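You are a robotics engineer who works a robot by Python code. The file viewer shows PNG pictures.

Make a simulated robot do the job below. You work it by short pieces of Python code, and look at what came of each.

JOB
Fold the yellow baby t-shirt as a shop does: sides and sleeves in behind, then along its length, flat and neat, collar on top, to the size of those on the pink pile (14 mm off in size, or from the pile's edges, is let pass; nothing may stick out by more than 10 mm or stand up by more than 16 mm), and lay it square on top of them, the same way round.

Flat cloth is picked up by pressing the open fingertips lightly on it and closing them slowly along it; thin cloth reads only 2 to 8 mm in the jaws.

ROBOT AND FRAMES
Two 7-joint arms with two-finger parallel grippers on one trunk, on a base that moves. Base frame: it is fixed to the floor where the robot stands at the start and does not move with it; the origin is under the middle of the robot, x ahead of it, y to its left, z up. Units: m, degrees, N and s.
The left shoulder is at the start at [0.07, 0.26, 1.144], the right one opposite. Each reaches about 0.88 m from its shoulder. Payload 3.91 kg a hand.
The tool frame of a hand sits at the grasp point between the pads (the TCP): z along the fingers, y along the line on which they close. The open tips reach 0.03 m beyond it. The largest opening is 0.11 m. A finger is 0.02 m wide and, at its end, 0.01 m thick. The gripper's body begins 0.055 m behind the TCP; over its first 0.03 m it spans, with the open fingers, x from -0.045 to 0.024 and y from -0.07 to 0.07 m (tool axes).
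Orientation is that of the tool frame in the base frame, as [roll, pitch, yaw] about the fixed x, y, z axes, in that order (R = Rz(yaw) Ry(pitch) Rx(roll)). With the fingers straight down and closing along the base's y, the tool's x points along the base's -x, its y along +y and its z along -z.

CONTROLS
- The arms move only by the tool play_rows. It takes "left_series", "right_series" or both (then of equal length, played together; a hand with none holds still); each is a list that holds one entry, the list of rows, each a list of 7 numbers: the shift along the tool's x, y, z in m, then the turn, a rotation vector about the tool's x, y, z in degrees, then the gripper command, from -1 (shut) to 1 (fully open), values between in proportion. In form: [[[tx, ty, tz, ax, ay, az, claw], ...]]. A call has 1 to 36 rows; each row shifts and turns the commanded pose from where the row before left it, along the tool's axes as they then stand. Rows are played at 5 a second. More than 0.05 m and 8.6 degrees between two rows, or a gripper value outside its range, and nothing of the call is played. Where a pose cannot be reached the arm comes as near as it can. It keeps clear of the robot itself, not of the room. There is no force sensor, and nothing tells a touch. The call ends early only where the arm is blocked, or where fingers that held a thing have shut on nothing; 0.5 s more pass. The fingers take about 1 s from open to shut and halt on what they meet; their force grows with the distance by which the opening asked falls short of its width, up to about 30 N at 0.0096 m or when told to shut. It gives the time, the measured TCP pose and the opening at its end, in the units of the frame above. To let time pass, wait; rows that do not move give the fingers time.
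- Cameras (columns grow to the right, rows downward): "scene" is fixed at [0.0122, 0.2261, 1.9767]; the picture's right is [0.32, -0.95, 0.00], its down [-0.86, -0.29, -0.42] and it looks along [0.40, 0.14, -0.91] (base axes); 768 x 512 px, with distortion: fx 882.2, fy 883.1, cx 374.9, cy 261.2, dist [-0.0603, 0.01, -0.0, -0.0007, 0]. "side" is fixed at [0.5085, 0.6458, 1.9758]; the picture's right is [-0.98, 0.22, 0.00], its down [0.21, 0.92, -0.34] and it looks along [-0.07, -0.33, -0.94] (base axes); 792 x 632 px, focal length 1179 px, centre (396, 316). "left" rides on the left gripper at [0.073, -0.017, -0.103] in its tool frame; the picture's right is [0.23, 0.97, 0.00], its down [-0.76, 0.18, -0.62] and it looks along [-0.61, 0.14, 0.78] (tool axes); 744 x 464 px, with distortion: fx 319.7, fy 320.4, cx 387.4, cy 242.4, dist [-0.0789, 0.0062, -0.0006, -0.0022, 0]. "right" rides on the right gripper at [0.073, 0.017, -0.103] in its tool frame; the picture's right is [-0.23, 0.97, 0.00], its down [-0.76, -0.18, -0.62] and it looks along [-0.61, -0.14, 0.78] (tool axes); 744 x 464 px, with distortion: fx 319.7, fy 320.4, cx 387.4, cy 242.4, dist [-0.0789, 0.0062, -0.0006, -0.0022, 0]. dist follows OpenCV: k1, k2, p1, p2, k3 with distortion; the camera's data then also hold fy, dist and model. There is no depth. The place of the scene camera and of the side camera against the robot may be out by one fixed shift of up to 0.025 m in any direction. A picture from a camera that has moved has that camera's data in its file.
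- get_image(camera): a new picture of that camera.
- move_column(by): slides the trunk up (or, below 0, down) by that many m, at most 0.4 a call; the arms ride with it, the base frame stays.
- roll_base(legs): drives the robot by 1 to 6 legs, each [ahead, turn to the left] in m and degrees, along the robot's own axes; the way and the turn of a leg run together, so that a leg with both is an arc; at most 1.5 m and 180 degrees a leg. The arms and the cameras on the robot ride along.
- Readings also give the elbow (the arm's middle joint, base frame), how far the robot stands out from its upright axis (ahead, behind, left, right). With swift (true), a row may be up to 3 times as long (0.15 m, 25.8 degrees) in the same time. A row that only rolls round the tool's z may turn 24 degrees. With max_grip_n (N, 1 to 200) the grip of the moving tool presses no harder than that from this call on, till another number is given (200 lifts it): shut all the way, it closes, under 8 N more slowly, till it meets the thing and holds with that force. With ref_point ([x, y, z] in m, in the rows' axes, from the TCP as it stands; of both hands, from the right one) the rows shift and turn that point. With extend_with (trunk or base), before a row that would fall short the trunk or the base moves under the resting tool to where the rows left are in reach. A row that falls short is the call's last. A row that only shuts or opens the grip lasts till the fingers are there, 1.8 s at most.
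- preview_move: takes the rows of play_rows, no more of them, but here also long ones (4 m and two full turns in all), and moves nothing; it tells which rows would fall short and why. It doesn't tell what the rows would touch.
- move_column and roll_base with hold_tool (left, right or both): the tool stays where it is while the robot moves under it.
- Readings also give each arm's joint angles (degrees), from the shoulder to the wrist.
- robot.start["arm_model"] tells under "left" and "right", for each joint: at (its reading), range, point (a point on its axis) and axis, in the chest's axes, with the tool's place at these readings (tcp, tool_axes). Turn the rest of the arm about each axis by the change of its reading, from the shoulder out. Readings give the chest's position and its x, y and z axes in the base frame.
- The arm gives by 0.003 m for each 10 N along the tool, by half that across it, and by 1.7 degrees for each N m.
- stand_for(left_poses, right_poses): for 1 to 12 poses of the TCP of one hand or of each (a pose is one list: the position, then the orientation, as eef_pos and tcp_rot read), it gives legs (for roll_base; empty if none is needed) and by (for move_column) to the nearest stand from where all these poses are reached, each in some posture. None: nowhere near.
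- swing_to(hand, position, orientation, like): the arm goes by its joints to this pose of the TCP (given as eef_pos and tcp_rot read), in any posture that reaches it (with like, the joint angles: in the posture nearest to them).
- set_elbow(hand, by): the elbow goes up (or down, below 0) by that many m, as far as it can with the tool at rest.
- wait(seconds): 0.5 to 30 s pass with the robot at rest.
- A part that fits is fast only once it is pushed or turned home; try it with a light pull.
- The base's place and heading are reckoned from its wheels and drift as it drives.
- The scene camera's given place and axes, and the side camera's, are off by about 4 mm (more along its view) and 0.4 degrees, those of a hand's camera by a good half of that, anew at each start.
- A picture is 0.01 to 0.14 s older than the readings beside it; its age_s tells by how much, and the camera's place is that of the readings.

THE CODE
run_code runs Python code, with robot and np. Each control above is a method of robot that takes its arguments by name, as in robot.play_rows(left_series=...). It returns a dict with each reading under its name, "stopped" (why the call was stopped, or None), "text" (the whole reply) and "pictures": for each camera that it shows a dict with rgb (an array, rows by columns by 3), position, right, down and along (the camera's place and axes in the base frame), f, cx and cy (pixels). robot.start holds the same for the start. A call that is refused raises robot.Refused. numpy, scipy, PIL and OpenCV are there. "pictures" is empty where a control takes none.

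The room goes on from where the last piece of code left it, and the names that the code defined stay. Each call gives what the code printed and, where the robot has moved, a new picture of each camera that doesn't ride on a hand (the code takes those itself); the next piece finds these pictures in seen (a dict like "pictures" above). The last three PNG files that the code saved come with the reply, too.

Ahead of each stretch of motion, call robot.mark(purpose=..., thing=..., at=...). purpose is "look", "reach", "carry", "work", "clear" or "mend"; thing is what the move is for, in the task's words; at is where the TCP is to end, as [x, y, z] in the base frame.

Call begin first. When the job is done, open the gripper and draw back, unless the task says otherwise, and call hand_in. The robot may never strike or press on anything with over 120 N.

Request:
begin()

```text
The code runs in /workdir/runs/start0.
time: 0.0
left_eef_pos: [0.4154, 0.4804, 1.0636]
left_tcp_rot: [-179.9, 0.0, -180.0]
left_opening: 0.11
left_joint angles: [-17.1, 134.0, 12.4, 113.1, -62.2, 33.9, 133.5]
left_elbow: [0.177, 0.528, 1.391]
right_eef_pos: [0.315, 0.0337, 1.1423]
right_tcp_rot: [-180.0, 0.0, -180.0]
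right_opening: 0.11
right_joint angles: [137.6, -1.2, -86.1, 111.9, -69.8, 44.1, -146.9]
right_elbow: [0.323, -0.221, 1.424]
trunk travel left (down, up): [-0.654, 0.286]
robot x, y, heading: [0.0029, 0.0022, 0.0]
stands out: [0.47, 0.28, 0.61, 0.32]
chest position: [0.0002, 0.0003, 1.144]
chest axes: [[1.0, 0.0, -0.0001], [0.0, 1.0, -0.0002], [0.0001, 0.0002, 1.0]]
at 0 s; pictures: scene, side
```

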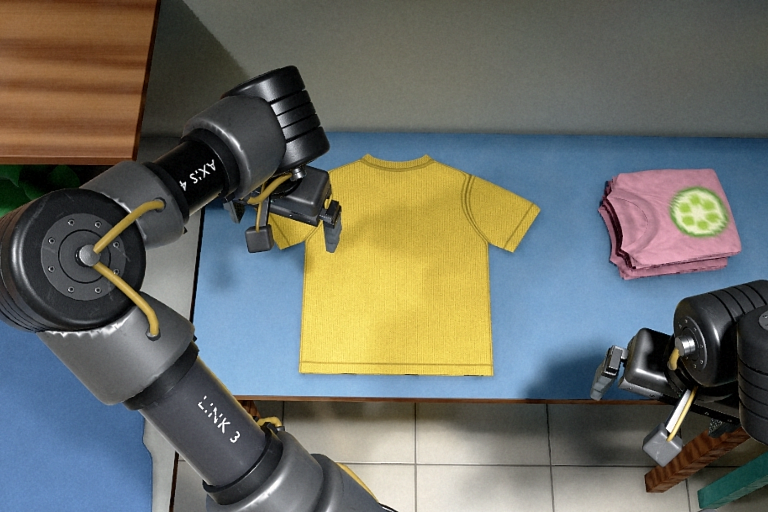

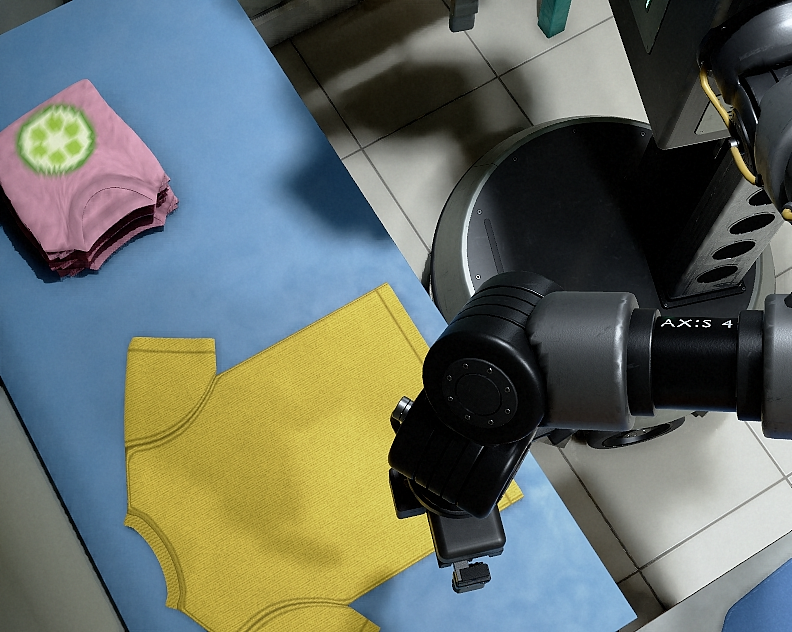

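```python
import cv2, json
from PIL import Image
print(robot.start.keys())
print(robot.start['text'] if 'text' in robot.start else '')
for k,v in robot.start['pictures'].items():
    print(k,{a:(b if a!='rgb' else b.shape) for a,b in v.items()})
print(robot.start['arm_model'])
pics={}
for c in ['scene','side','left','right']:
    r=robot.get_image(camera=c)
    pics[c]=r['pictures'][c]
    print(c,{a:(b if a!='rgb' else b.shape) for a,b in pics[c].items()})
    Image.fromarray(pics[c]['rgb']).save(f'{c}0.png')
```

```text
dict_keys(['stopped', 'text', 'time', 'left_eef_pos', 'left_tcp_rot', 'left_opening', 'left_joint angles', 'left_elbow', 'right_eef_pos', 'right_tcp_rot', 'right_opening', 'right_joint angles', 'right_elbow', 'trunk travel left (down, up)', 'robot x, y, heading', 'stands out', 'chest position', 'chest axes', 'pictures', 'arm_model'])
time: 0.0
left_eef_pos: [0.4154, 0.4804, 1.0636]
left_tcp_rot: [-179.9, 0.0, -180.0]
left_opening: 0.11
left_joint angles: [-17.1, 134.0, 12.4, 113.1, -62.2, 33.9, 133.5]
left_elbow: [0.177, 0.528, 1.391]
right_eef_pos: [0.315, 0.0337, 1.1423]
right_tcp_rot: [-180.0, 0.0, -180.0]
right_opening: 0.11
right_joint angles: [137.6, -1.2, -86.1, 111.9, -69.8, 44.1, -146.9]
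right_elbow: [0.323, -0.221, 1.424]
trunk travel left (down, up): [-0.654, 0.286]
robot x, y, heading: [0.0029, 0.0022, 0.0]
stands out: [0.47, 0.28, 0.61, 0.32]
chest position: [0.0002, 0.0003, 1.144]
chest axes: [[1.0, 0.0, -0.0001], [0.0, 1.0, -0.0002], [0.0001, 0.0002, 1.0]]
scene {'position': array([0.0122, 0.2261, 1.9767]), 'right': array([ 0.3242, -0.946 ,  0.    ]), 'down': array([-0.8577, -0.2939, -0.4219]), 'along': array([ 0.3991,  0.1368, -0.9067]), 'f': 882.2, 'cx': 374.9, 'cy': 261.2, 'fy': 883.1, 'dist': array([-0.0603,  0.01  , -0.    , -0.0007,  0.    ]), 'model': 'radial', 'age_s': 0.048, 'rgb': (512, 768, 3)}
right {'position': array([0.2416, 0.0508, 1.2454]), 'right': array([2.279e-01, 9.737e-01, 6.000e-04]), 'down': array([ 0.7613, -0.1786,  0.6234]), 'along': array([ 0.6072, -0.1415, -0.7819]), 'f': 319.7, 'cx': 387.4, 'cy': 242.4, 'fy': 320.4, 'dist': array([-0.0789,  0.0062, -0.0006, -0.0022,  0.    ]), 'model': 'radial', 'age_s': 0.029, 'rgb': (464, 744, 3)}
left {'position': array([0.3432, 0.4631, 1.1663]), 'right': array([-2.275e-01,  9.738e-01, -2.000e-04]), 'down': array([0.7615, 0.1781, 0.6232]), 'along': array([ 0.6069,  0.1416, -0.7821]), 'f': 319.7, 'cx': 387.4, 'cy': 242.4, 'fy': 320.4, 'dist': array([-0.0789,  0.0062, -0.0006, -0.0022,  0.    ]), 'model': 'radial', 'age_s': 0.045, 'rgb': (464, 744, 3)}
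side {'position': array([0.5085, 0.6458, 1.9758]), 'right': array([-0.9757,  0.219 ,  0.    ]), 'down': array([ 0.206 ,  0.9179, -0.3392]), 'along': array([-0.0743, -0.331 , -0.9407]), 'f': 1179.3, 'cx': 396.0, 'cy': 316.0, 'age_s': 0.039, 'rgb': (632, 792, 3)}
{'left': {'at': [-17.07, 133.98, 12.45, 113.11, -62.16, 33.85, 133.52], 'range': [[-66.0, 170.0], [-23.0, 147.0], [-147.0, 147.0], [2.0, 144.0], [-84.0, 84.0], [-115.0, 115.0], [-172.0, 172.0]], 'point': [[0.0699, 0.1875, 0.0001], [0.0699, 0.2599, 0.0001], [0.093, 0.3415, 0.0755], [0.1773, 0.5275, 0.2471], [0.3855, 0.4487, 0.1744], [0.4151, 0.48, 0.11], [0.4151, 0.4799, 0.055]], 'axis': [[0.0, -1.0, -0.0002], [0.956, 0.0001, -0.2934], [-0.2037, -0.7194, -0.6641], [-0.0001, 0.6783, -0.7348], [-0.5716, -0.6029, -0.5565], [-0.7256, 0.6881, -0.0002], [0.0003, 0.0006, 1.0]], 'slides': [False, False, False, False, False, False, False], 'tcp': [0.4151, 0.4799, -0.08], 'tool_axes': [[-1.0, -0.0007, 0.0003], [-0.0007, 1.0, -0.0006], [-0.0003, -0.0006, -1.0]]}, 'right': {'at': [137.55, -1.24, -86.12, 111.93, -69.81, 44.06, -146.85], 'range': [[-66.0, 170.0], [-23.0, 147.0], [-147.0, 147.0], [2.0, 144.0], [-84.0, 84.0], [-115.0, 115.0], [-172.0, 172.0]], 'point': [[0.0699, -0.1881, 0.0], [0.0699, -0.2604, 0.0], [0.1464, -0.258, 0.0838], [0.3232, -0.2214, 0.2801], [0.2695, 0.0037, 0.2442], [0.3146, 0.0331, 0.1885], [0.3146, 0.0331, 0.1335]], 'axis': [[0.0, -1.0, -0.0002], [0.738, 0.0002, -0.6748], [0.6747, 0.0214, 0.7378], [-0.7353, -0.0677, 0.6743], [0.6018, 0.3924, 0.6956], [-0.5463, 0.8376, 0.0002], [0.0002, 0.0003, -1.0]], 'slides': [False, False, False, False, False, False, False], 'tcp': [0.3147, 0.0332, -0.0015], 'tool_axes': [[-1.0, 0.0005, -0.0002], [0.0005, 1.0, 0.0003], [0.0002, 0.0003, -1.0]]}}
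scene {'position': array([0.0122, 0.2261, 1.9767]), 'right': array([ 0.3242, -0.946 ,  0.    ]), 'down': array([-0.8577, -0.2939, -0.4219]), 'along': array([ 0.3991,  0.1368, -0.9067]), 'f': 882.2, 'cx': 374.9, 'cy': 261.2, 'fy': 883.1, 'dist': array([-0.0603,  0.01  , -0.    , -0.0007,  0.    ]), 'model': 'radial', 'age_s': 0.048, 'rgb': (512, 768, 3)}
side {'position': array([0.5085, 0.6458, 1.9758]), 'right': array([-0.9757,  0.219 ,  0.    ]), 'down': array([ 0.206 ,  0.9179, -0.3392]), 'along': array([-0.0743, -0.331 , -0.9407]), 'f': 1179.3, 'cx': 396.0, 'cy': 316.0, 'age_s': 0.039, 'rgb': (632, 792, 3)}
left {'position': array([0.3432, 0.4631, 1.1663]), 'right': array([-2.275e-01,  9.738e-01, -2.000e-04]), 'down': array([0.7615, 0.1781, 0.6232]), 'along': array([ 0.6069,  0.1416, -0.7821]), 'f': 319.7, 'cx': 387.4, 'cy': 242.4, 'fy': 320.4, 'dist': array([-0.0789,  0.0062, -0.0006, -0.0022,  0.    ]), 'model': 'radial', 'age_s': 0.045, 'rgb': (464, 744, 3)}
right {'position': array([0.2416, 0.0508, 1.2454]), 'right': array([2.279e-01, 9.737e-01, 6.000e-04]), 'down': array([ 0.7613, -0.1786,  0.6234]), 'along': array([ 0.6072, -0.1415, -0.7819]), 'f': 319.7, 'cx': 387.4, 'cy': 242.4, 'fy': 320.4, 'dist': array([-0.0789,  0.0062, -0.0006, -0.0022,  0.    ]), 'model': 'radial', 'age_s': 0.029, 'rgb': (464, 744, 3)}
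at 0 s; pictures: side0.png, left0.png, right0.png
```

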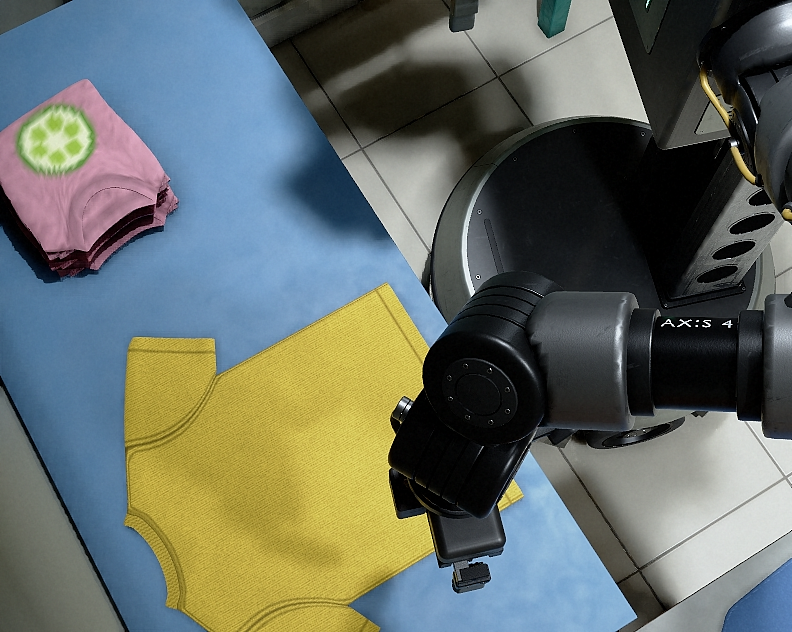

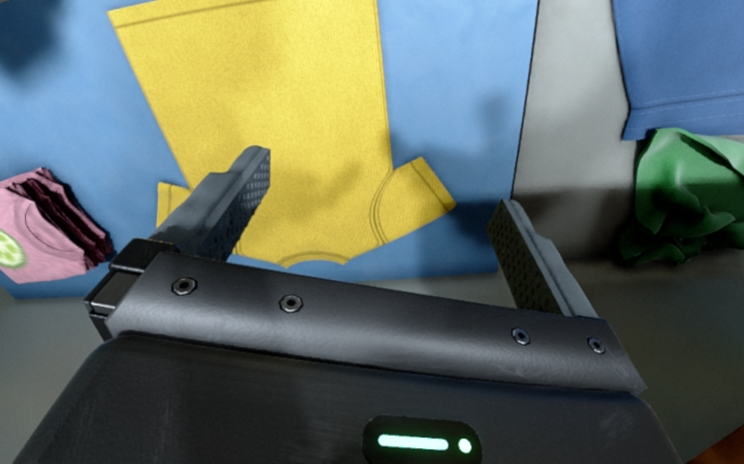

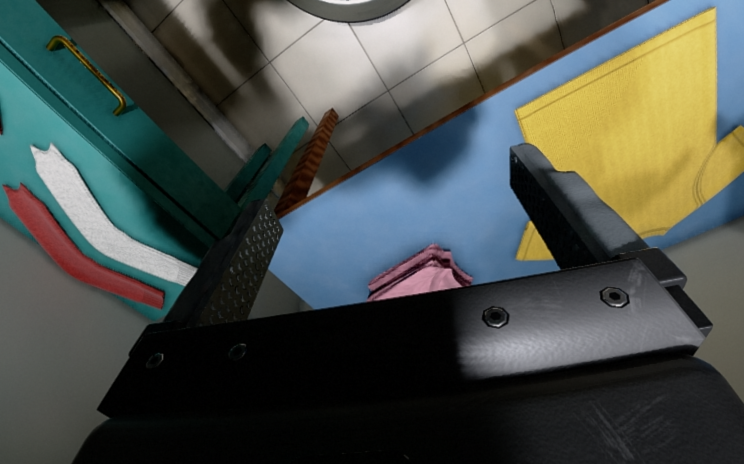

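```python
def ray(cam,u,v):
    fx=cam['f']; fy=cam.get('fy',fx)
    K=np.array([[fx,0,cam['cx']],[0,fy,cam['cy']],[0,0,1.]])
    d=cam.get('dist',np.zeros(5))
    p=cv2.undistortPointsIter(np.array([[[u,v]]],float),K,np.array(d,float),None,None,(3,50,1e-9))[0,0]
    w=cam['right']*p[0]+cam['down']*p[1]+cam['along']
    return np.array(cam['position']),w/np.linalg.norm(w)
def onz(cam,u,v,z):
    o,w=ray(cam,u,v); t=(z-o[2])/w[2]; return o+t*w
def proj(cam,P):
    P=np.atleast_2d(P).astype(float)-cam['position']
    x=P@cam['right'];y=P@cam['down'];z=P@cam['along']
    x=x/z;y=y/z
    k1,k2,p1,p2,k3=cam.get('dist',np.zeros(5))
    r2=x*x+y*y; s=1+k1*r2+k2*r2**2+k3*r2**3
    xd=x*s+2*p1*x*y+p2*(r2+2*x*x); yd=y*s+p1*(r2+2*y*y)+2*p2*x*y
    return np.stack([cam['f']*xd+cam['cx'],cam.get('fy',cam['f'])*yd+cam['cy']],-1)
def tri(obs):
    A=np.zeros((3,3));b=np.zeros(3);rs=[]
    for cam,u,v in obs:
        o,w=ray(cam,u,v);M=np.eye(3)-np.outer(w,w);A+=M;b+=M@o;rs.append((o,M))
    p=np.linalg.solve(A,b)
    return p,[round(float(np.linalg.norm(M@(p-o)))*1000,1) for o,M in rs]
def crop(cam,box,s,name,step=20):
    x0,y0,x1,y1=box
    im=cv2.resize(cam['rgb'][y0:y1,x0:x1],None,fx=s,fy=s,interpolation=cv2.INTER_CUBIC).copy()
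    for x in range((x0//step+1)*step,x1,step):
        X=int((x-x0+.5)*s);cv2.line(im,(X,0),(X,8),(255,0,0),1);cv2.putText(im,str(x),(X-12,20),0,.4,(255,0,0),1)
    for y in range((y0//step+1)*step,y1,step):
        Y=int((y-y0+.5)*s);cv2.line(im,(0,Y),(8,Y),(255,0,0),1);cv2.putText(im,str(y),(10,Y+4),0,.4,(255,0,0),1)
    Image.fromarray(im).save(name)
crop(pics['scene'],(250,130,570,400),4,'a.png')
crop(pics['scene'],(580,150,768,300),6,'b.png')
crop(pics['side'],(0,60,200,300),5,'c.png')
```

```text
at 0 s; pictures: a.png, b.png, c.png
```

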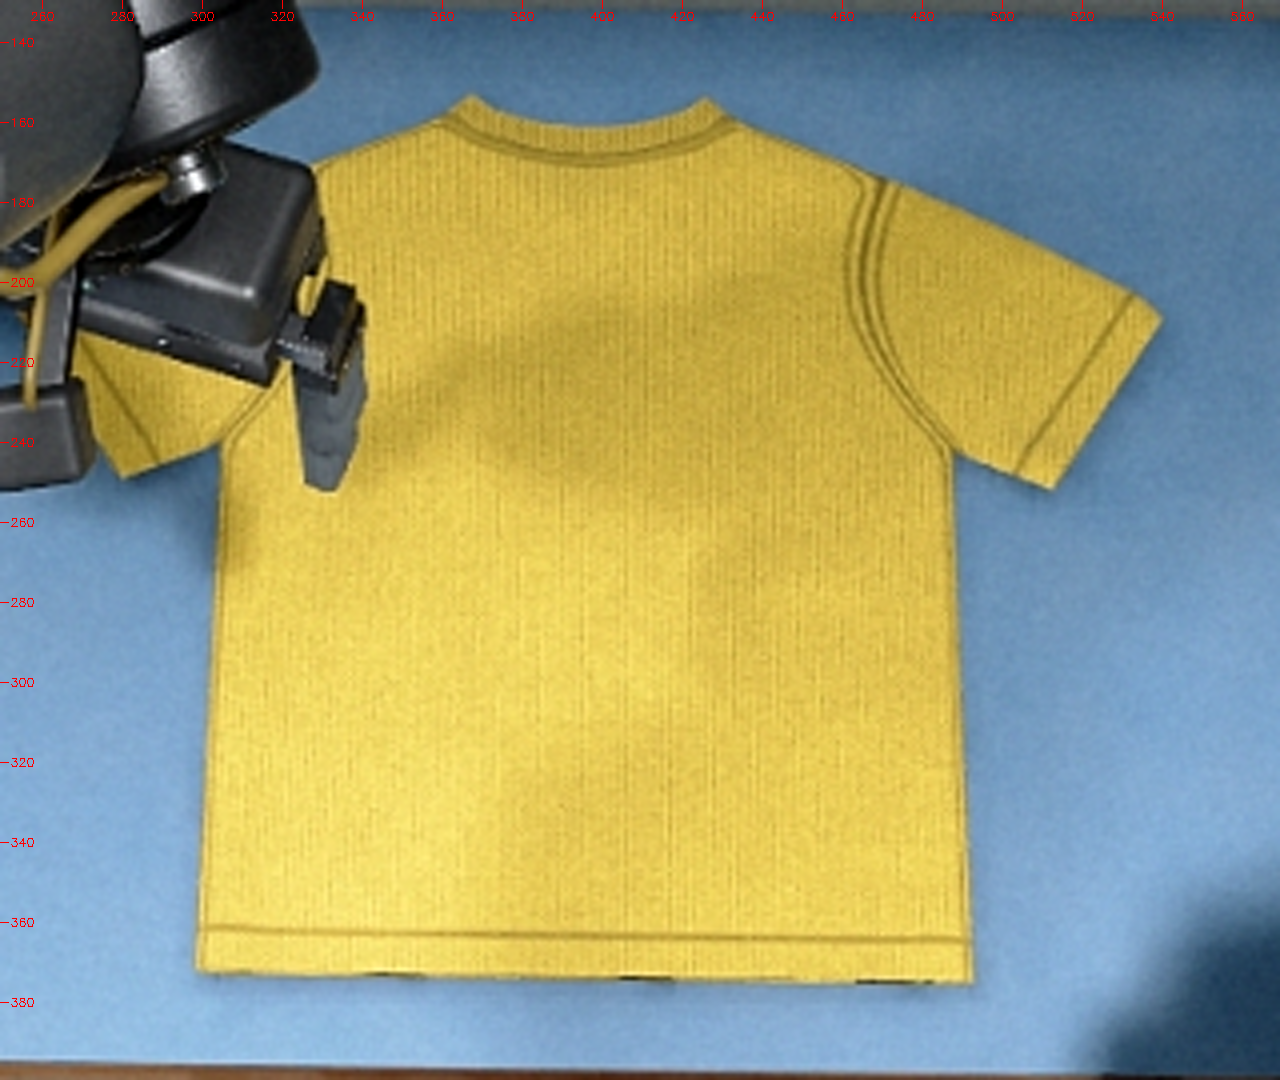

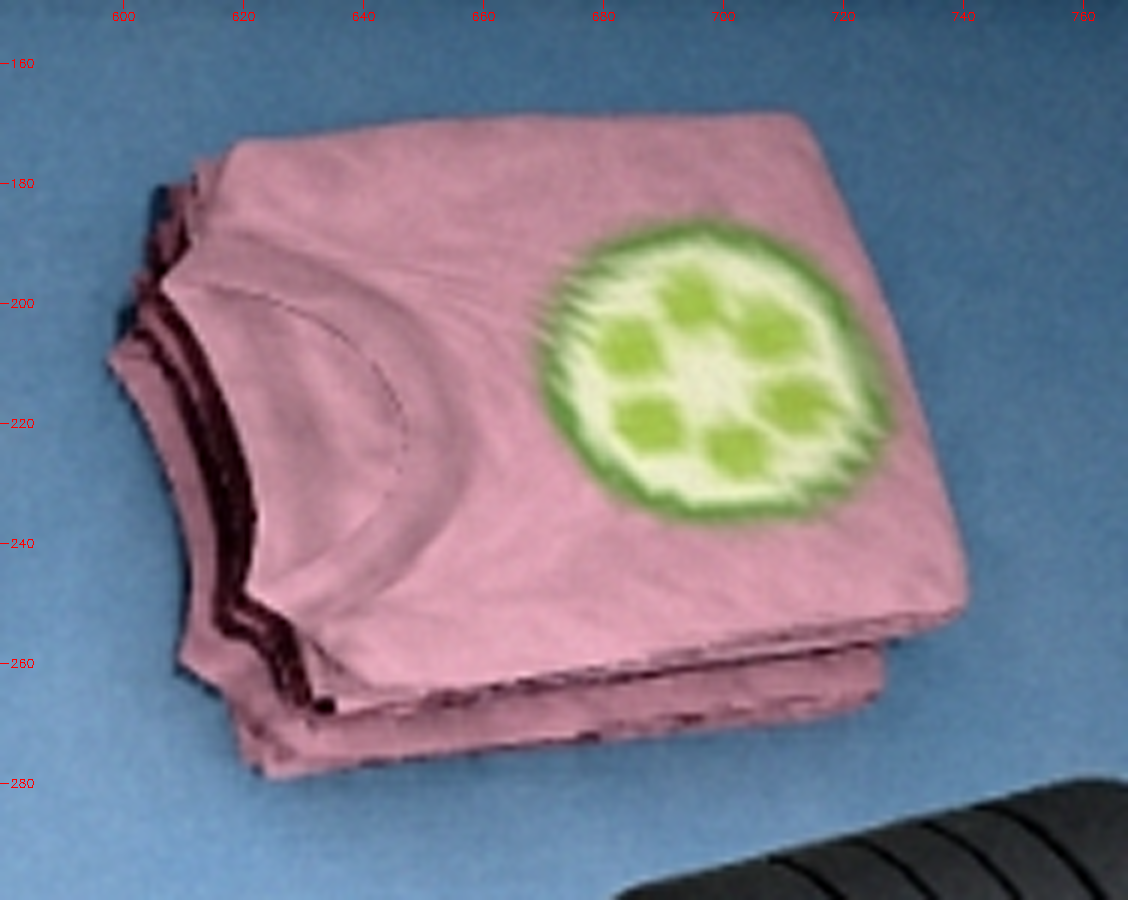

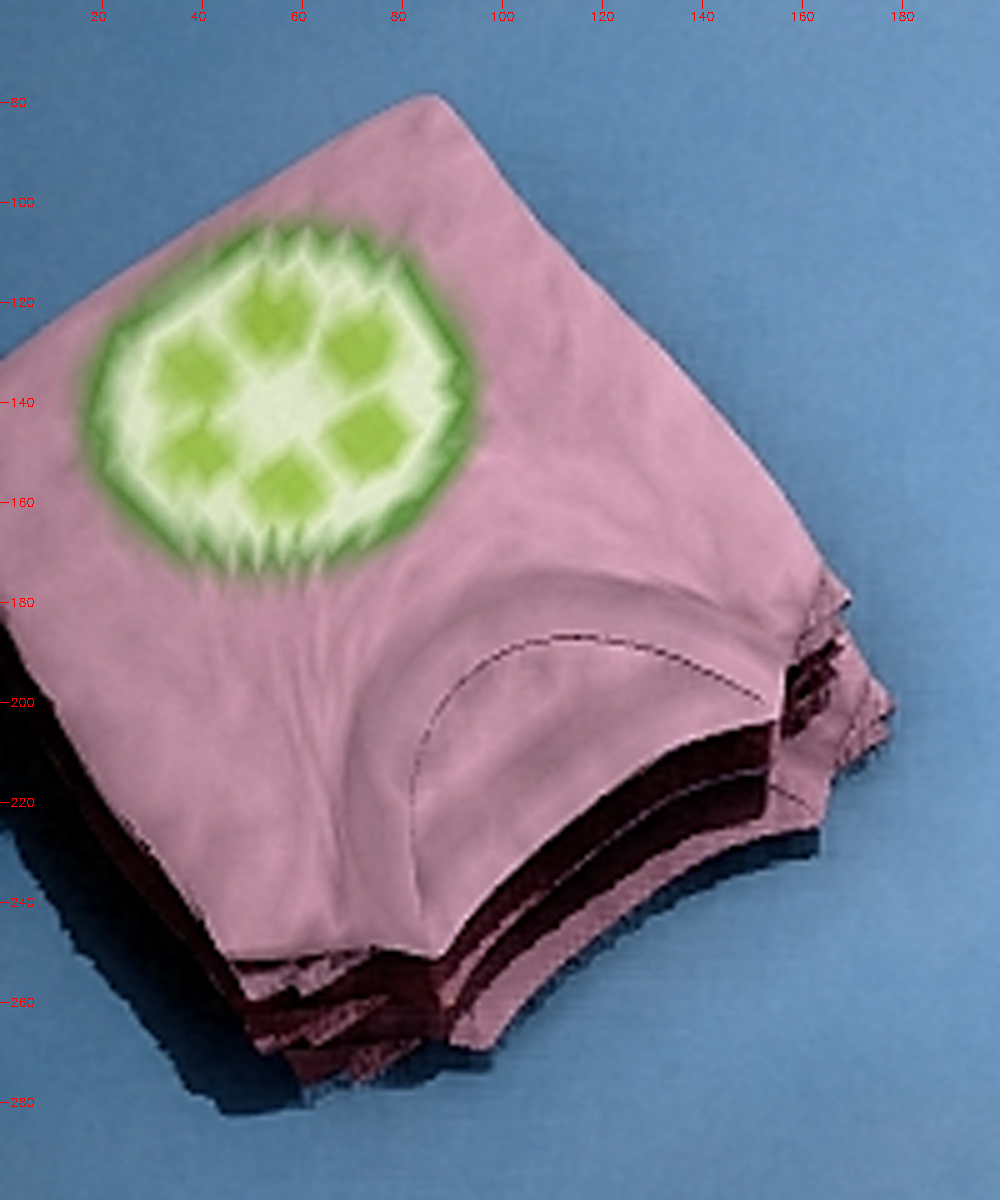

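```python
crop(pics['side'],(100,260,540,632),3,'a.png')
crop(pics['left'],(90,0,480,280),3,'b.png')
crop(pics['right'],(350,0,744,310),3,'c.png')
```

```text
at 0 s; pictures: a.png, b.png, c.png
```

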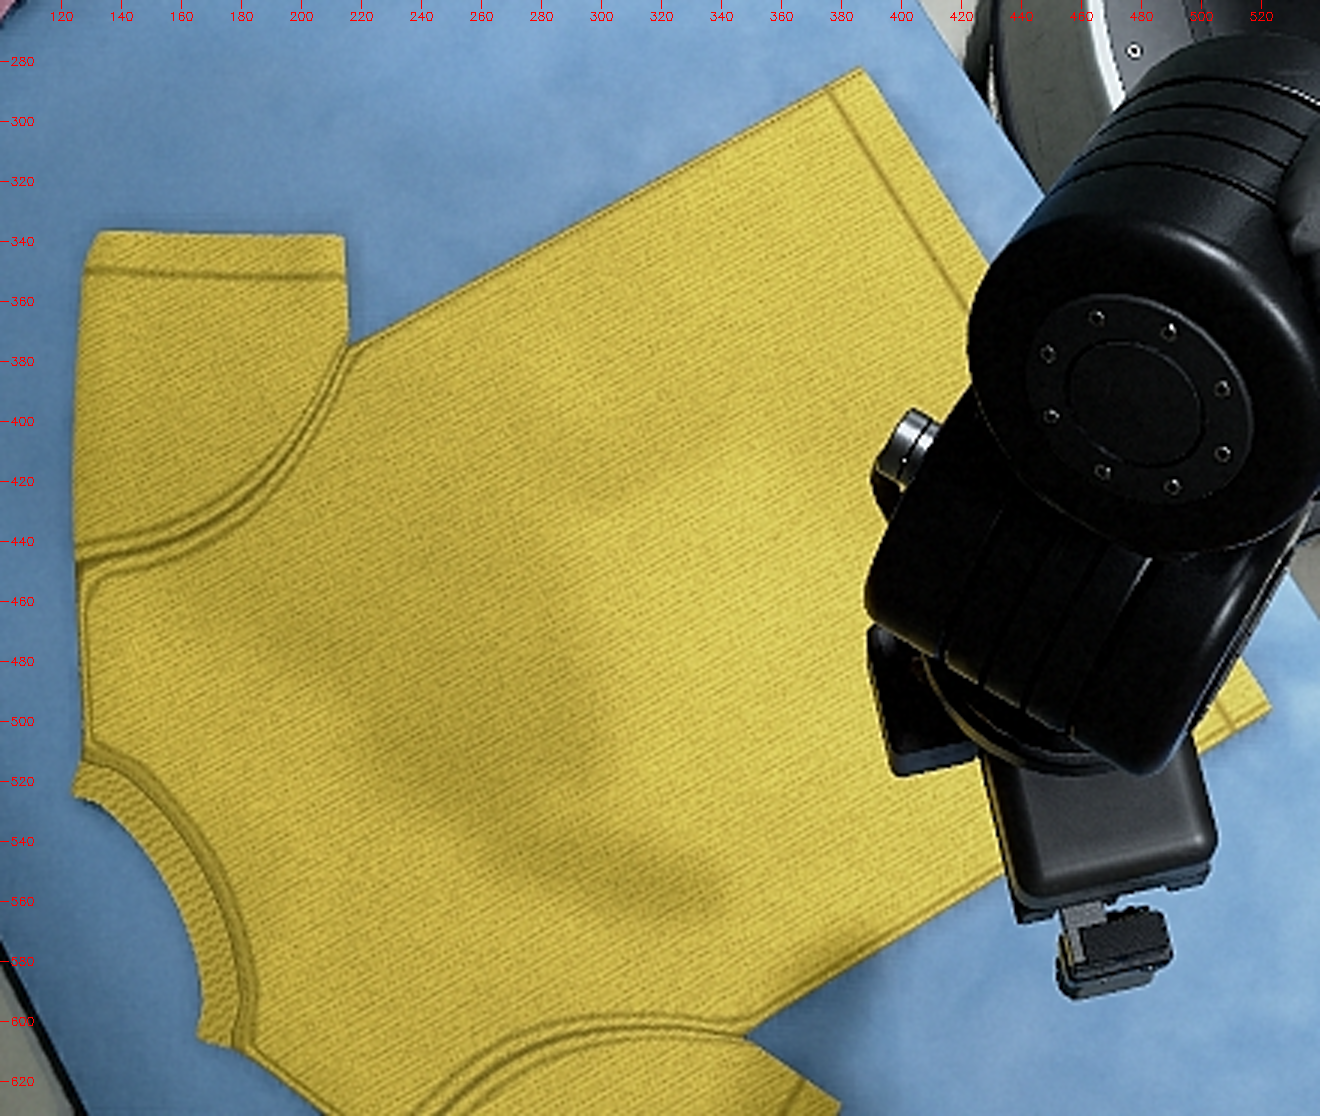

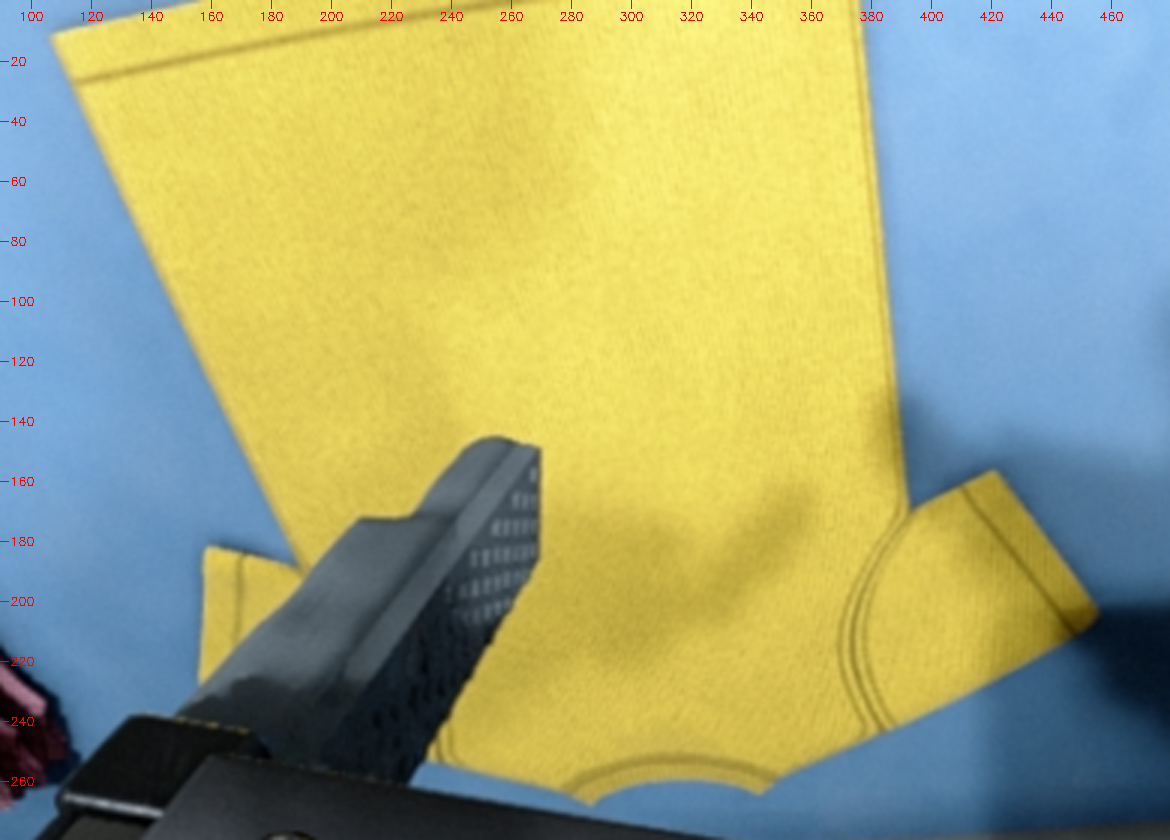

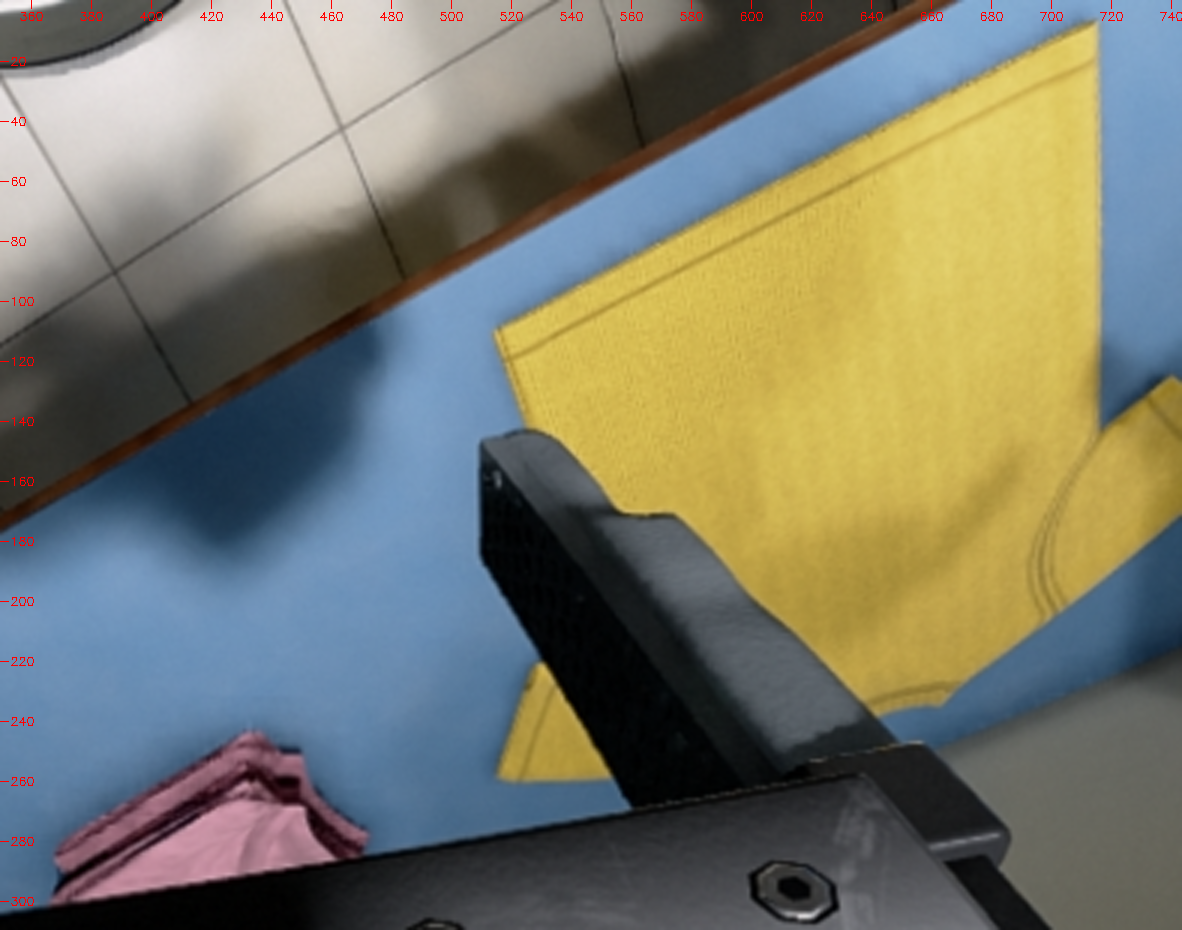

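```python
from scipy.optimize import least_squares
from scipy.spatial.transform import Rotation as Rot
obs={
'hemL':dict(scene=(298.5,372.3),side=(523.5,495.8),right=(715.2,6.2)),
'hemR':dict(scene=(492.8,375.5),side=(386.8,281.8),left=(106.2,11.5),right=(514.5,109.5)),
'pitR':dict(scene=(488,242.5),side=(216.2,374.5)),
'slRlow':dict(scene=(513,252),side=(214.5,338.2),left=(158.2,181.5),right=(528.8,220.2)),
'slRtop':dict(scene=(540.3,209.3),side=(132.5,336.5),right=(515.2,259.2)),
'colR':dict(scene=(426,153.8),side=(123.8,524.8),left=(286.8,268.2)),
'colL':dict(scene=(367.5,153.3),side=(165.5,606.2),left=(344.2,264.5),right=(663.8,234.8)),
'pitL':dict(scene=(304.8,240.3),side=(348.8,604.5),left=(392.8,169.5),right=(716.5,142.8)),
'slLlow':dict(scene=(281,249.3),left=(421.8,155.8),right=(740.5,124.8)),
}
for k,o in obs.items():
    a=[(pics[c],*o[c]) for c in ('scene','side') if c in o]
    b=[(pics[c],*o[c]) for c in ('left','right') if c in o]
    print(k, [ (np.round(tri(x)[0],4),tri(x)[1]) if len(x)>1 else None for x in (a,b)])
def adj(cam,dp,dr):
    c=dict(cam);R=Rot.from_rotvec(dr).as_matrix()
    c['position']=cam['position']+dp
    for k in('right','down','along'): c[k]=R@cam[k]
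    return c
names=list(obs);cams=['scene','side','left','right']
def unpack(x):
    sh=x[:3];cs={}
    for i,c in enumerate(cams):
        cs[c]=adj(pics[c],x[3+6*i:6+6*i]+(sh if i<2 else 0),x[6+6*i:9+6*i])
    z=x[27];P={n:np.array([*x[28+2*i:30+2*i],z]) for i,n in enumerate(names)}
    return cs,P
def res(x):
    cs,P=unpack(x);r=[]
    for n,o in obs.items():
        for c,uv in o.items(): r+=list((proj(cs[c],P[n])[0]-uv)/0.7)
    r+=list(x[:3]/0.012)
    for i in range(4):
        s=1 if i<2 else .55
        r+=list(x[3+6*i:6+6*i]/(.0025*s))+list(x[6+6*i:9+6*i]/(np.radians(.25)*s))
    return np.array(r)
x0=np.zeros(28+2*len(names));x0[27]=.75
for i,n in enumerate(names): x0[28+2*i:30+2*i]=onz(pics['scene'],*obs[n]['scene'],.75)[:2]
s=least_squares(res,x0,x_scale=1e-3)
cs,P=unpack(s.x)
cov=np.linalg.inv(s.jac.T@s.jac)
print(s.cost,np.round(s.x[:27],4),s.x[27],np.sqrt(cov[27,27]))
for n in names: print(n,np.round(P[n],4))
```

```text
hemL [(array([0.3334, 0.4482, 0.8043]), [0.0, 0.0]), None]
hemR [(array([0.417 , 0.192 , 0.8011]), [0.4, 0.4]), (array([0.403 , 0.1921, 0.8013]), [2.0, 2.0])]
pitR [(array([0.6125, 0.2546, 0.8018]), [0.3, 0.3]), None]
slRlow [(array([0.6076, 0.2156, 0.8049]), [0.8, 0.8]), (array([0.592 , 0.2161, 0.8056]), [0.6, 0.6])]
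slRtop [(array([0.6911, 0.1948, 0.8036]), [0.4, 0.4]), None]
colR [(array([0.7288, 0.3883, 0.8022]), [0.8, 0.8]), None]
colL [(array([0.7009, 0.4753, 0.8006]), [1.0, 1.0]), (array([0.6816, 0.4739, 0.8056]), [1.1, 1.1])]
pitL [(array([0.5264, 0.5132, 0.8038]), [0.9, 0.9]), (array([0.5081, 0.5086, 0.8089]), [0.9, 0.9])]
slLlow [None, (array([0.4825, 0.5373, 0.8115]), [0.5, 0.5])]
15.162836568228897 [-0.0134 -0.0026  0.0002 -0.0005 -0.0001  0.0004 -0.0002  0.001   0.0024
 -0.0001 -0.     -0.0004  0.0004  0.0004  0.0005 -0.0013  0.0006  0.0019
  0.0008  0.0002 -0.0018  0.0015 -0.0006 -0.0019 -0.0033 -0.     -0.0011] 0.8012347481028564 0.0024562457317749775
hemL [0.3188 0.4461 0.8012]
hemR [0.4029 0.1903 0.8012]
pitR [0.5984 0.2529 0.8012]
slRlow [0.5941 0.2132 0.8012]
slRtop [0.6778 0.1926 0.8012]
colR [0.7144 0.3868 0.8012]
colL [0.686  0.4739 0.8012]
pitL [0.5121 0.5111 0.8012]
slLlow [0.4868 0.5405 0.8012]
at 0 s; pictures: none, as the robot has not moved
```

```python
XC=s.x.copy()
def fix(name,cam):
    i=cams.index(name)
    if i<2: return adj(cam,XC[3+6*i:6+6*i]+XC[:3],XC[6+6*i:9+6*i])
    return cam
S=cs['scene'];D=cs['side']
pp={'colFar':((606.2,197.3),(87.5,251.1)),'colNear':((620.7,248.2),(155.1,203.1)),'shFar':((619.2,173),(44.5,251.1)),'botNear':((740.5,249.5),(86.5,78.5)),'shNear':((635,268),(169.5,179.5)),'lime':((698.2,211.5),(55.5,140)),
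'lowColNear':((609,260.5),(162.5,224.5)),'lowColFar':((597.5,209.5),(97.5,269))}
PP={}
for k,(a,b) in pp.items():
    p,e=tri([(S,*a),(D,*b)]);PP[k]=p;print(k,np.round(p,4),e)
O=(P['hemL']+P['hemR'])/2
th=np.radians(18.25);U=np.array([np.cos(th),np.sin(th),0]);V=np.array([-np.sin(th),np.cos(th),0]);O[2]=0
def uv(p): p=np.array(p,float);return np.array([(p-O)@U,(p-O)@V,p[2]])
def W(u,v,z): return O+u*U+v*V+np.array([0,0,z])
for n in names: print(n,np.round(uv(P[n]),4))
print('slLtop',np.round(uv(onz(cs['left'],456.5,204.2,.801)),4))
for n in PP: print(n,np.round(uv(PP[n]),4))
print('botFar',uv(onz(S,712.5,168.5,PP['botNear'][2])))
def ortho(cam,z,ur,vr,res=0.0005,name=None,grid=0.02):
    us=np.arange(ur[1],ur[0],-res);vs=np.arange(vr[1],vr[0],-res)
    VV,UU=np.meshgrid(vs,us)
    Pw=O+UU.reshape(-1,1)*U+VV.reshape(-1,1)*V+np.array([0,0,z])
    q=proj(cam,Pw).reshape(len(us),len(vs),2).astype(np.float32)
    im=cv2.remap(cam['rgb'],q[...,0],q[...,1],cv2.INTER_CUBIC)
    if grid:
        ov=im.copy()
        for u in np.arange(np.ceil(ur[0]/grid),ur[1]/grid)*grid:
            Y=int(round((ur[1]-u)/res));cv2.line(ov,(0,Y),(im.shape[1],Y),(255,255,255),1);cv2.putText(im,'%d'%round(u*1000),(2,Y-2),0,.4,(255,0,0),1);cv2.putText(ov,'%d'%round(u*1000),(2,Y-2),0,.4,(255,0,0),1)
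        for v in np.arange(np.ceil(vr[0]/grid),vr[1]/grid)*grid:
            X=int(round((vr[1]-v)/res));cv2.line(ov,(X,0),(X,im.shape[0]),(255,255,255),1);cv2.putText(im,'%d'%round(v*1000),(X+1,12),0,.35,(255,0,0),1);cv2.putText(ov,'%d'%round(v*1000),(X+1,12),0,.35,(255,0,0),1)
        im=cv2.addWeighted(im,.75,ov,.25,0)
    if name: Image.fromarray(im).save(name)
    return im
ortho(S,.801,(-.06,.44),(-.62,.32),.0007,'a.png');
ortho(S,PP['lime'][2],(.09,.35),(-.56,-.28),.0003,'b.png');
ortho(D,PP['lime'][2],(.09,.35),(-.56,-.28),.0003,'c.png');
```

```text
colFar [0.702  0.1075 0.8482] [0.1, 0.1]
colNear [0.6251 0.0703 0.8521] [0.1, 0.1]
shFar [0.7451 0.0993 0.853 ] [0.7, 0.7]
botNear [ 0.6753 -0.0916  0.8581] [1.2, 1.2]
shNear [0.6065 0.0425 0.8435] [0.6, 0.6]
lime [ 0.7169 -0.0235  0.8578] [0.4, 0.4]
lowColNear [0.6256 0.0754 0.8073] [1.0, 1.0]
lowColFar [0.7017 0.1114 0.8084] [0.0, 0.0]
hemL [1.000e-04 1.346e-01 8.012e-01]
hemR [-1.000e-04 -1.346e-01  8.012e-01]
pitR [ 0.2051 -0.1364  0.8012]
slRlow [ 0.1887 -0.1728  0.8012]
slRtop [ 0.2617 -0.2186  0.8012]
colR [ 0.3572 -0.0455  0.8012]
colL [0.3575 0.0461 0.8012]
pitL [0.204  0.1359 0.8012]
slLlow [0.1893 0.1717 0.8012]
slLtop [0.262  0.2166 0.801 ]
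colFar [ 0.258  -0.3069  0.8482]
colNear [ 0.1733 -0.3182  0.8521]
shFar [ 0.2963 -0.3282  0.853 ]
botNear [ 0.1703 -0.4877  0.8581]
shNear [ 0.147  -0.3388  0.8435]
lime [ 0.2311 -0.4361  0.8578]
lowColNear [ 0.1754 -0.3135  0.8073]
lowColFar [ 0.259  -0.3031  0.8084]
botFar [ 0.30401833 -0.46842456  0.85813157]
at 0 s; pictures: a.png, b.png, c.png
```

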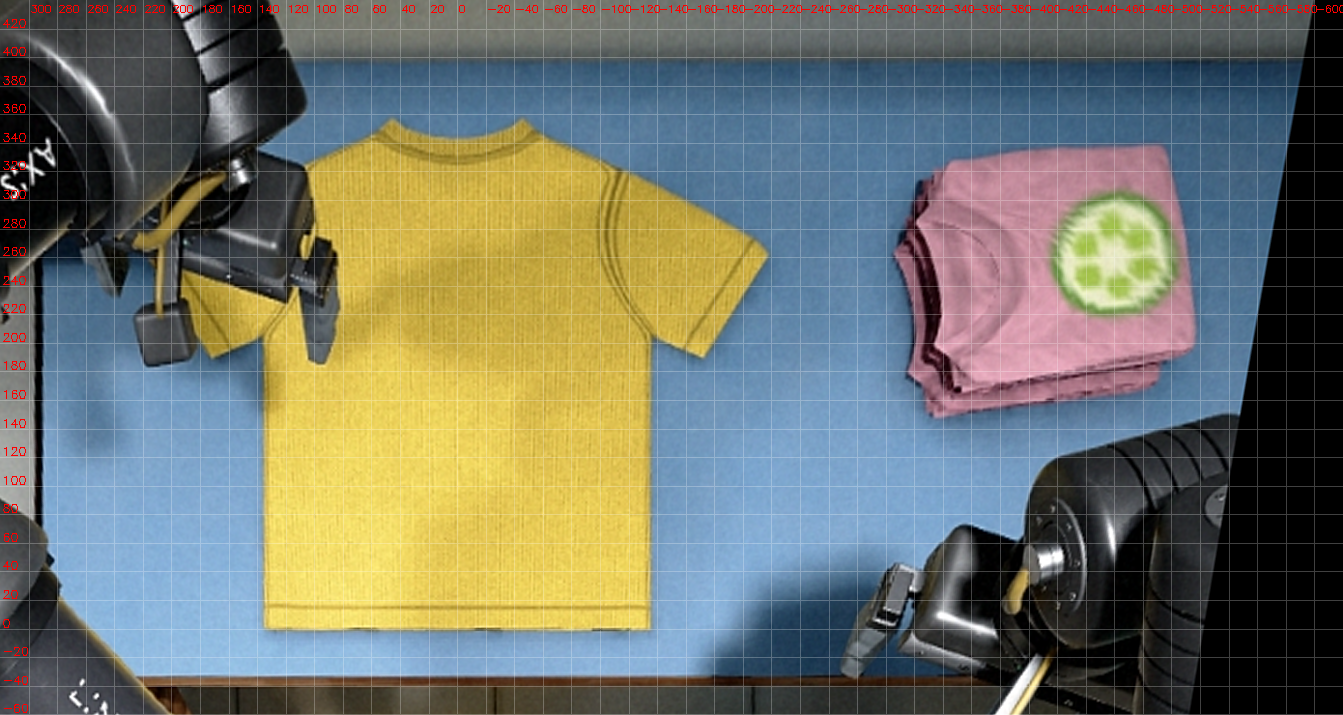

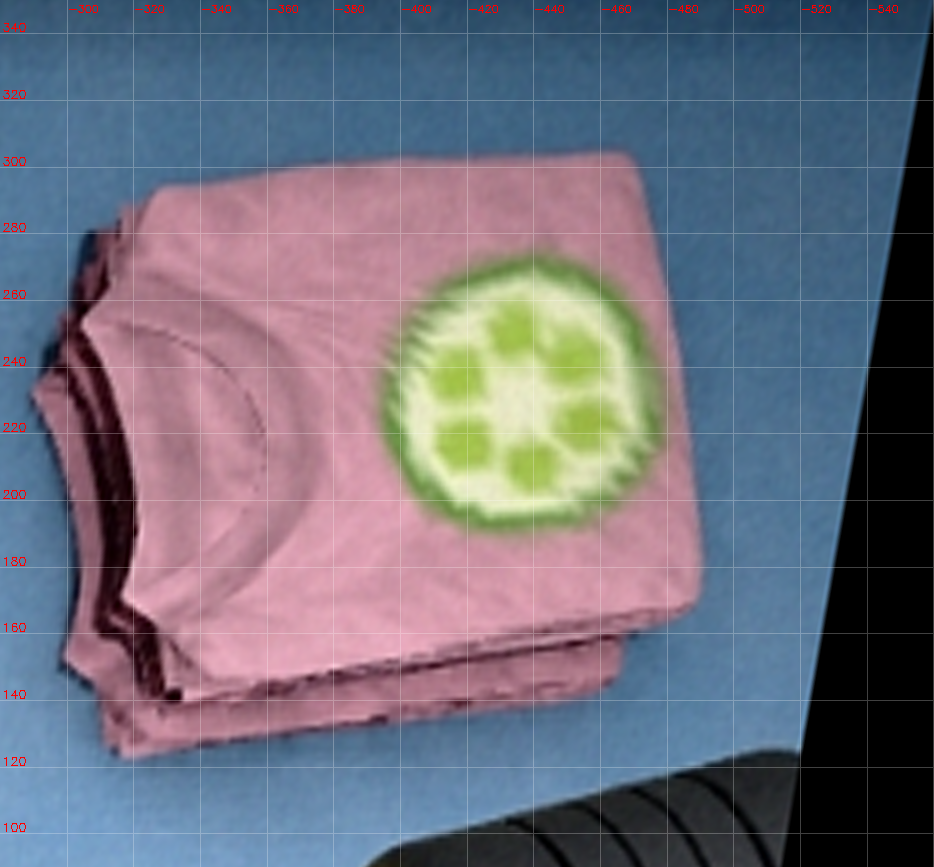

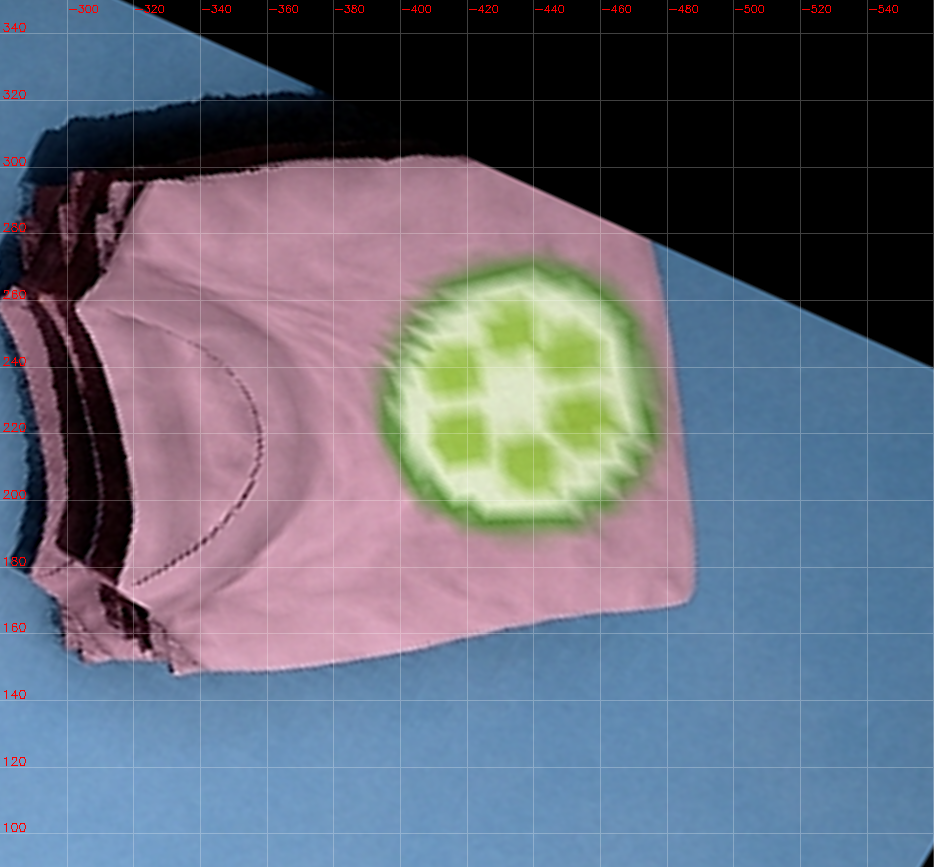

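```python
def gam(cam,g=.55):
    c=dict(cam);c['rgb']=(255*(cam['rgb']/255.)**g).astype(np.uint8);return c
crop(gam(pics['scene']),(0,0,400,260),3,'a.png')
crop(gam(pics['left']),(400,130,744,464),3,'b.png')
crop(gam(pics['side']),(400,0,792,460),2,'c.png')
for z in (1.05,1.1,1.15,1.2,1.3,1.4):
    print(z,[np.round(uv(onz(S,*p,z)),3) for p in [(133,160),(157,0),(0,158)]])
for p in [(0,375),(128,630)]: print('far edge',uv(onz(D,*p,.798)))
for p in [(0,388),(121,630)]: print('gap',uv(onz(D,*p,.798)))
print(uv(S['position']),uv(D['position']),uv([0.0029,0.0022,0]))
```

```text
1.05 [array([0.189, 0.329, 1.05 ]), array([0.442, 0.331, 1.05 ]), array([0.191, 0.496, 1.05 ])]
1.1 [array([0.159, 0.313, 1.1  ]), array([0.398, 0.314, 1.1  ]), array([0.16 , 0.471, 1.1  ])]
1.15 [array([0.128, 0.296, 1.15 ]), array([0.354, 0.298, 1.15 ]), array([0.13 , 0.445, 1.15 ])]
1.2 [array([0.098, 0.28 , 1.2  ]), array([0.31 , 0.281, 1.2  ]), array([0.099, 0.42 , 1.2  ])]
1.3 [array([0.037, 0.247, 1.3  ]), array([0.222, 0.248, 1.3  ]), array([0.038, 0.369, 1.3  ])]
1.4 [array([-0.023,  0.214,  1.4  ]), array([0.134, 0.215, 1.4  ]), array([-0.022,  0.318,  1.4  ])]
far edge [ 0.39884507 -0.25283571  0.798     ]
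far edge [0.39956865 0.04709787 0.798     ]
gap [ 0.40469999 -0.23991509  0.798     ]
gap [0.40538644 0.04362044 0.798     ]
[-0.37403077  0.02354446  1.97728412] [0.22916941 0.26665137 1.97561438] [-0.43892373 -0.18801358  0.        ]
at 0 s; pictures: a.png, b.png, c.png
```

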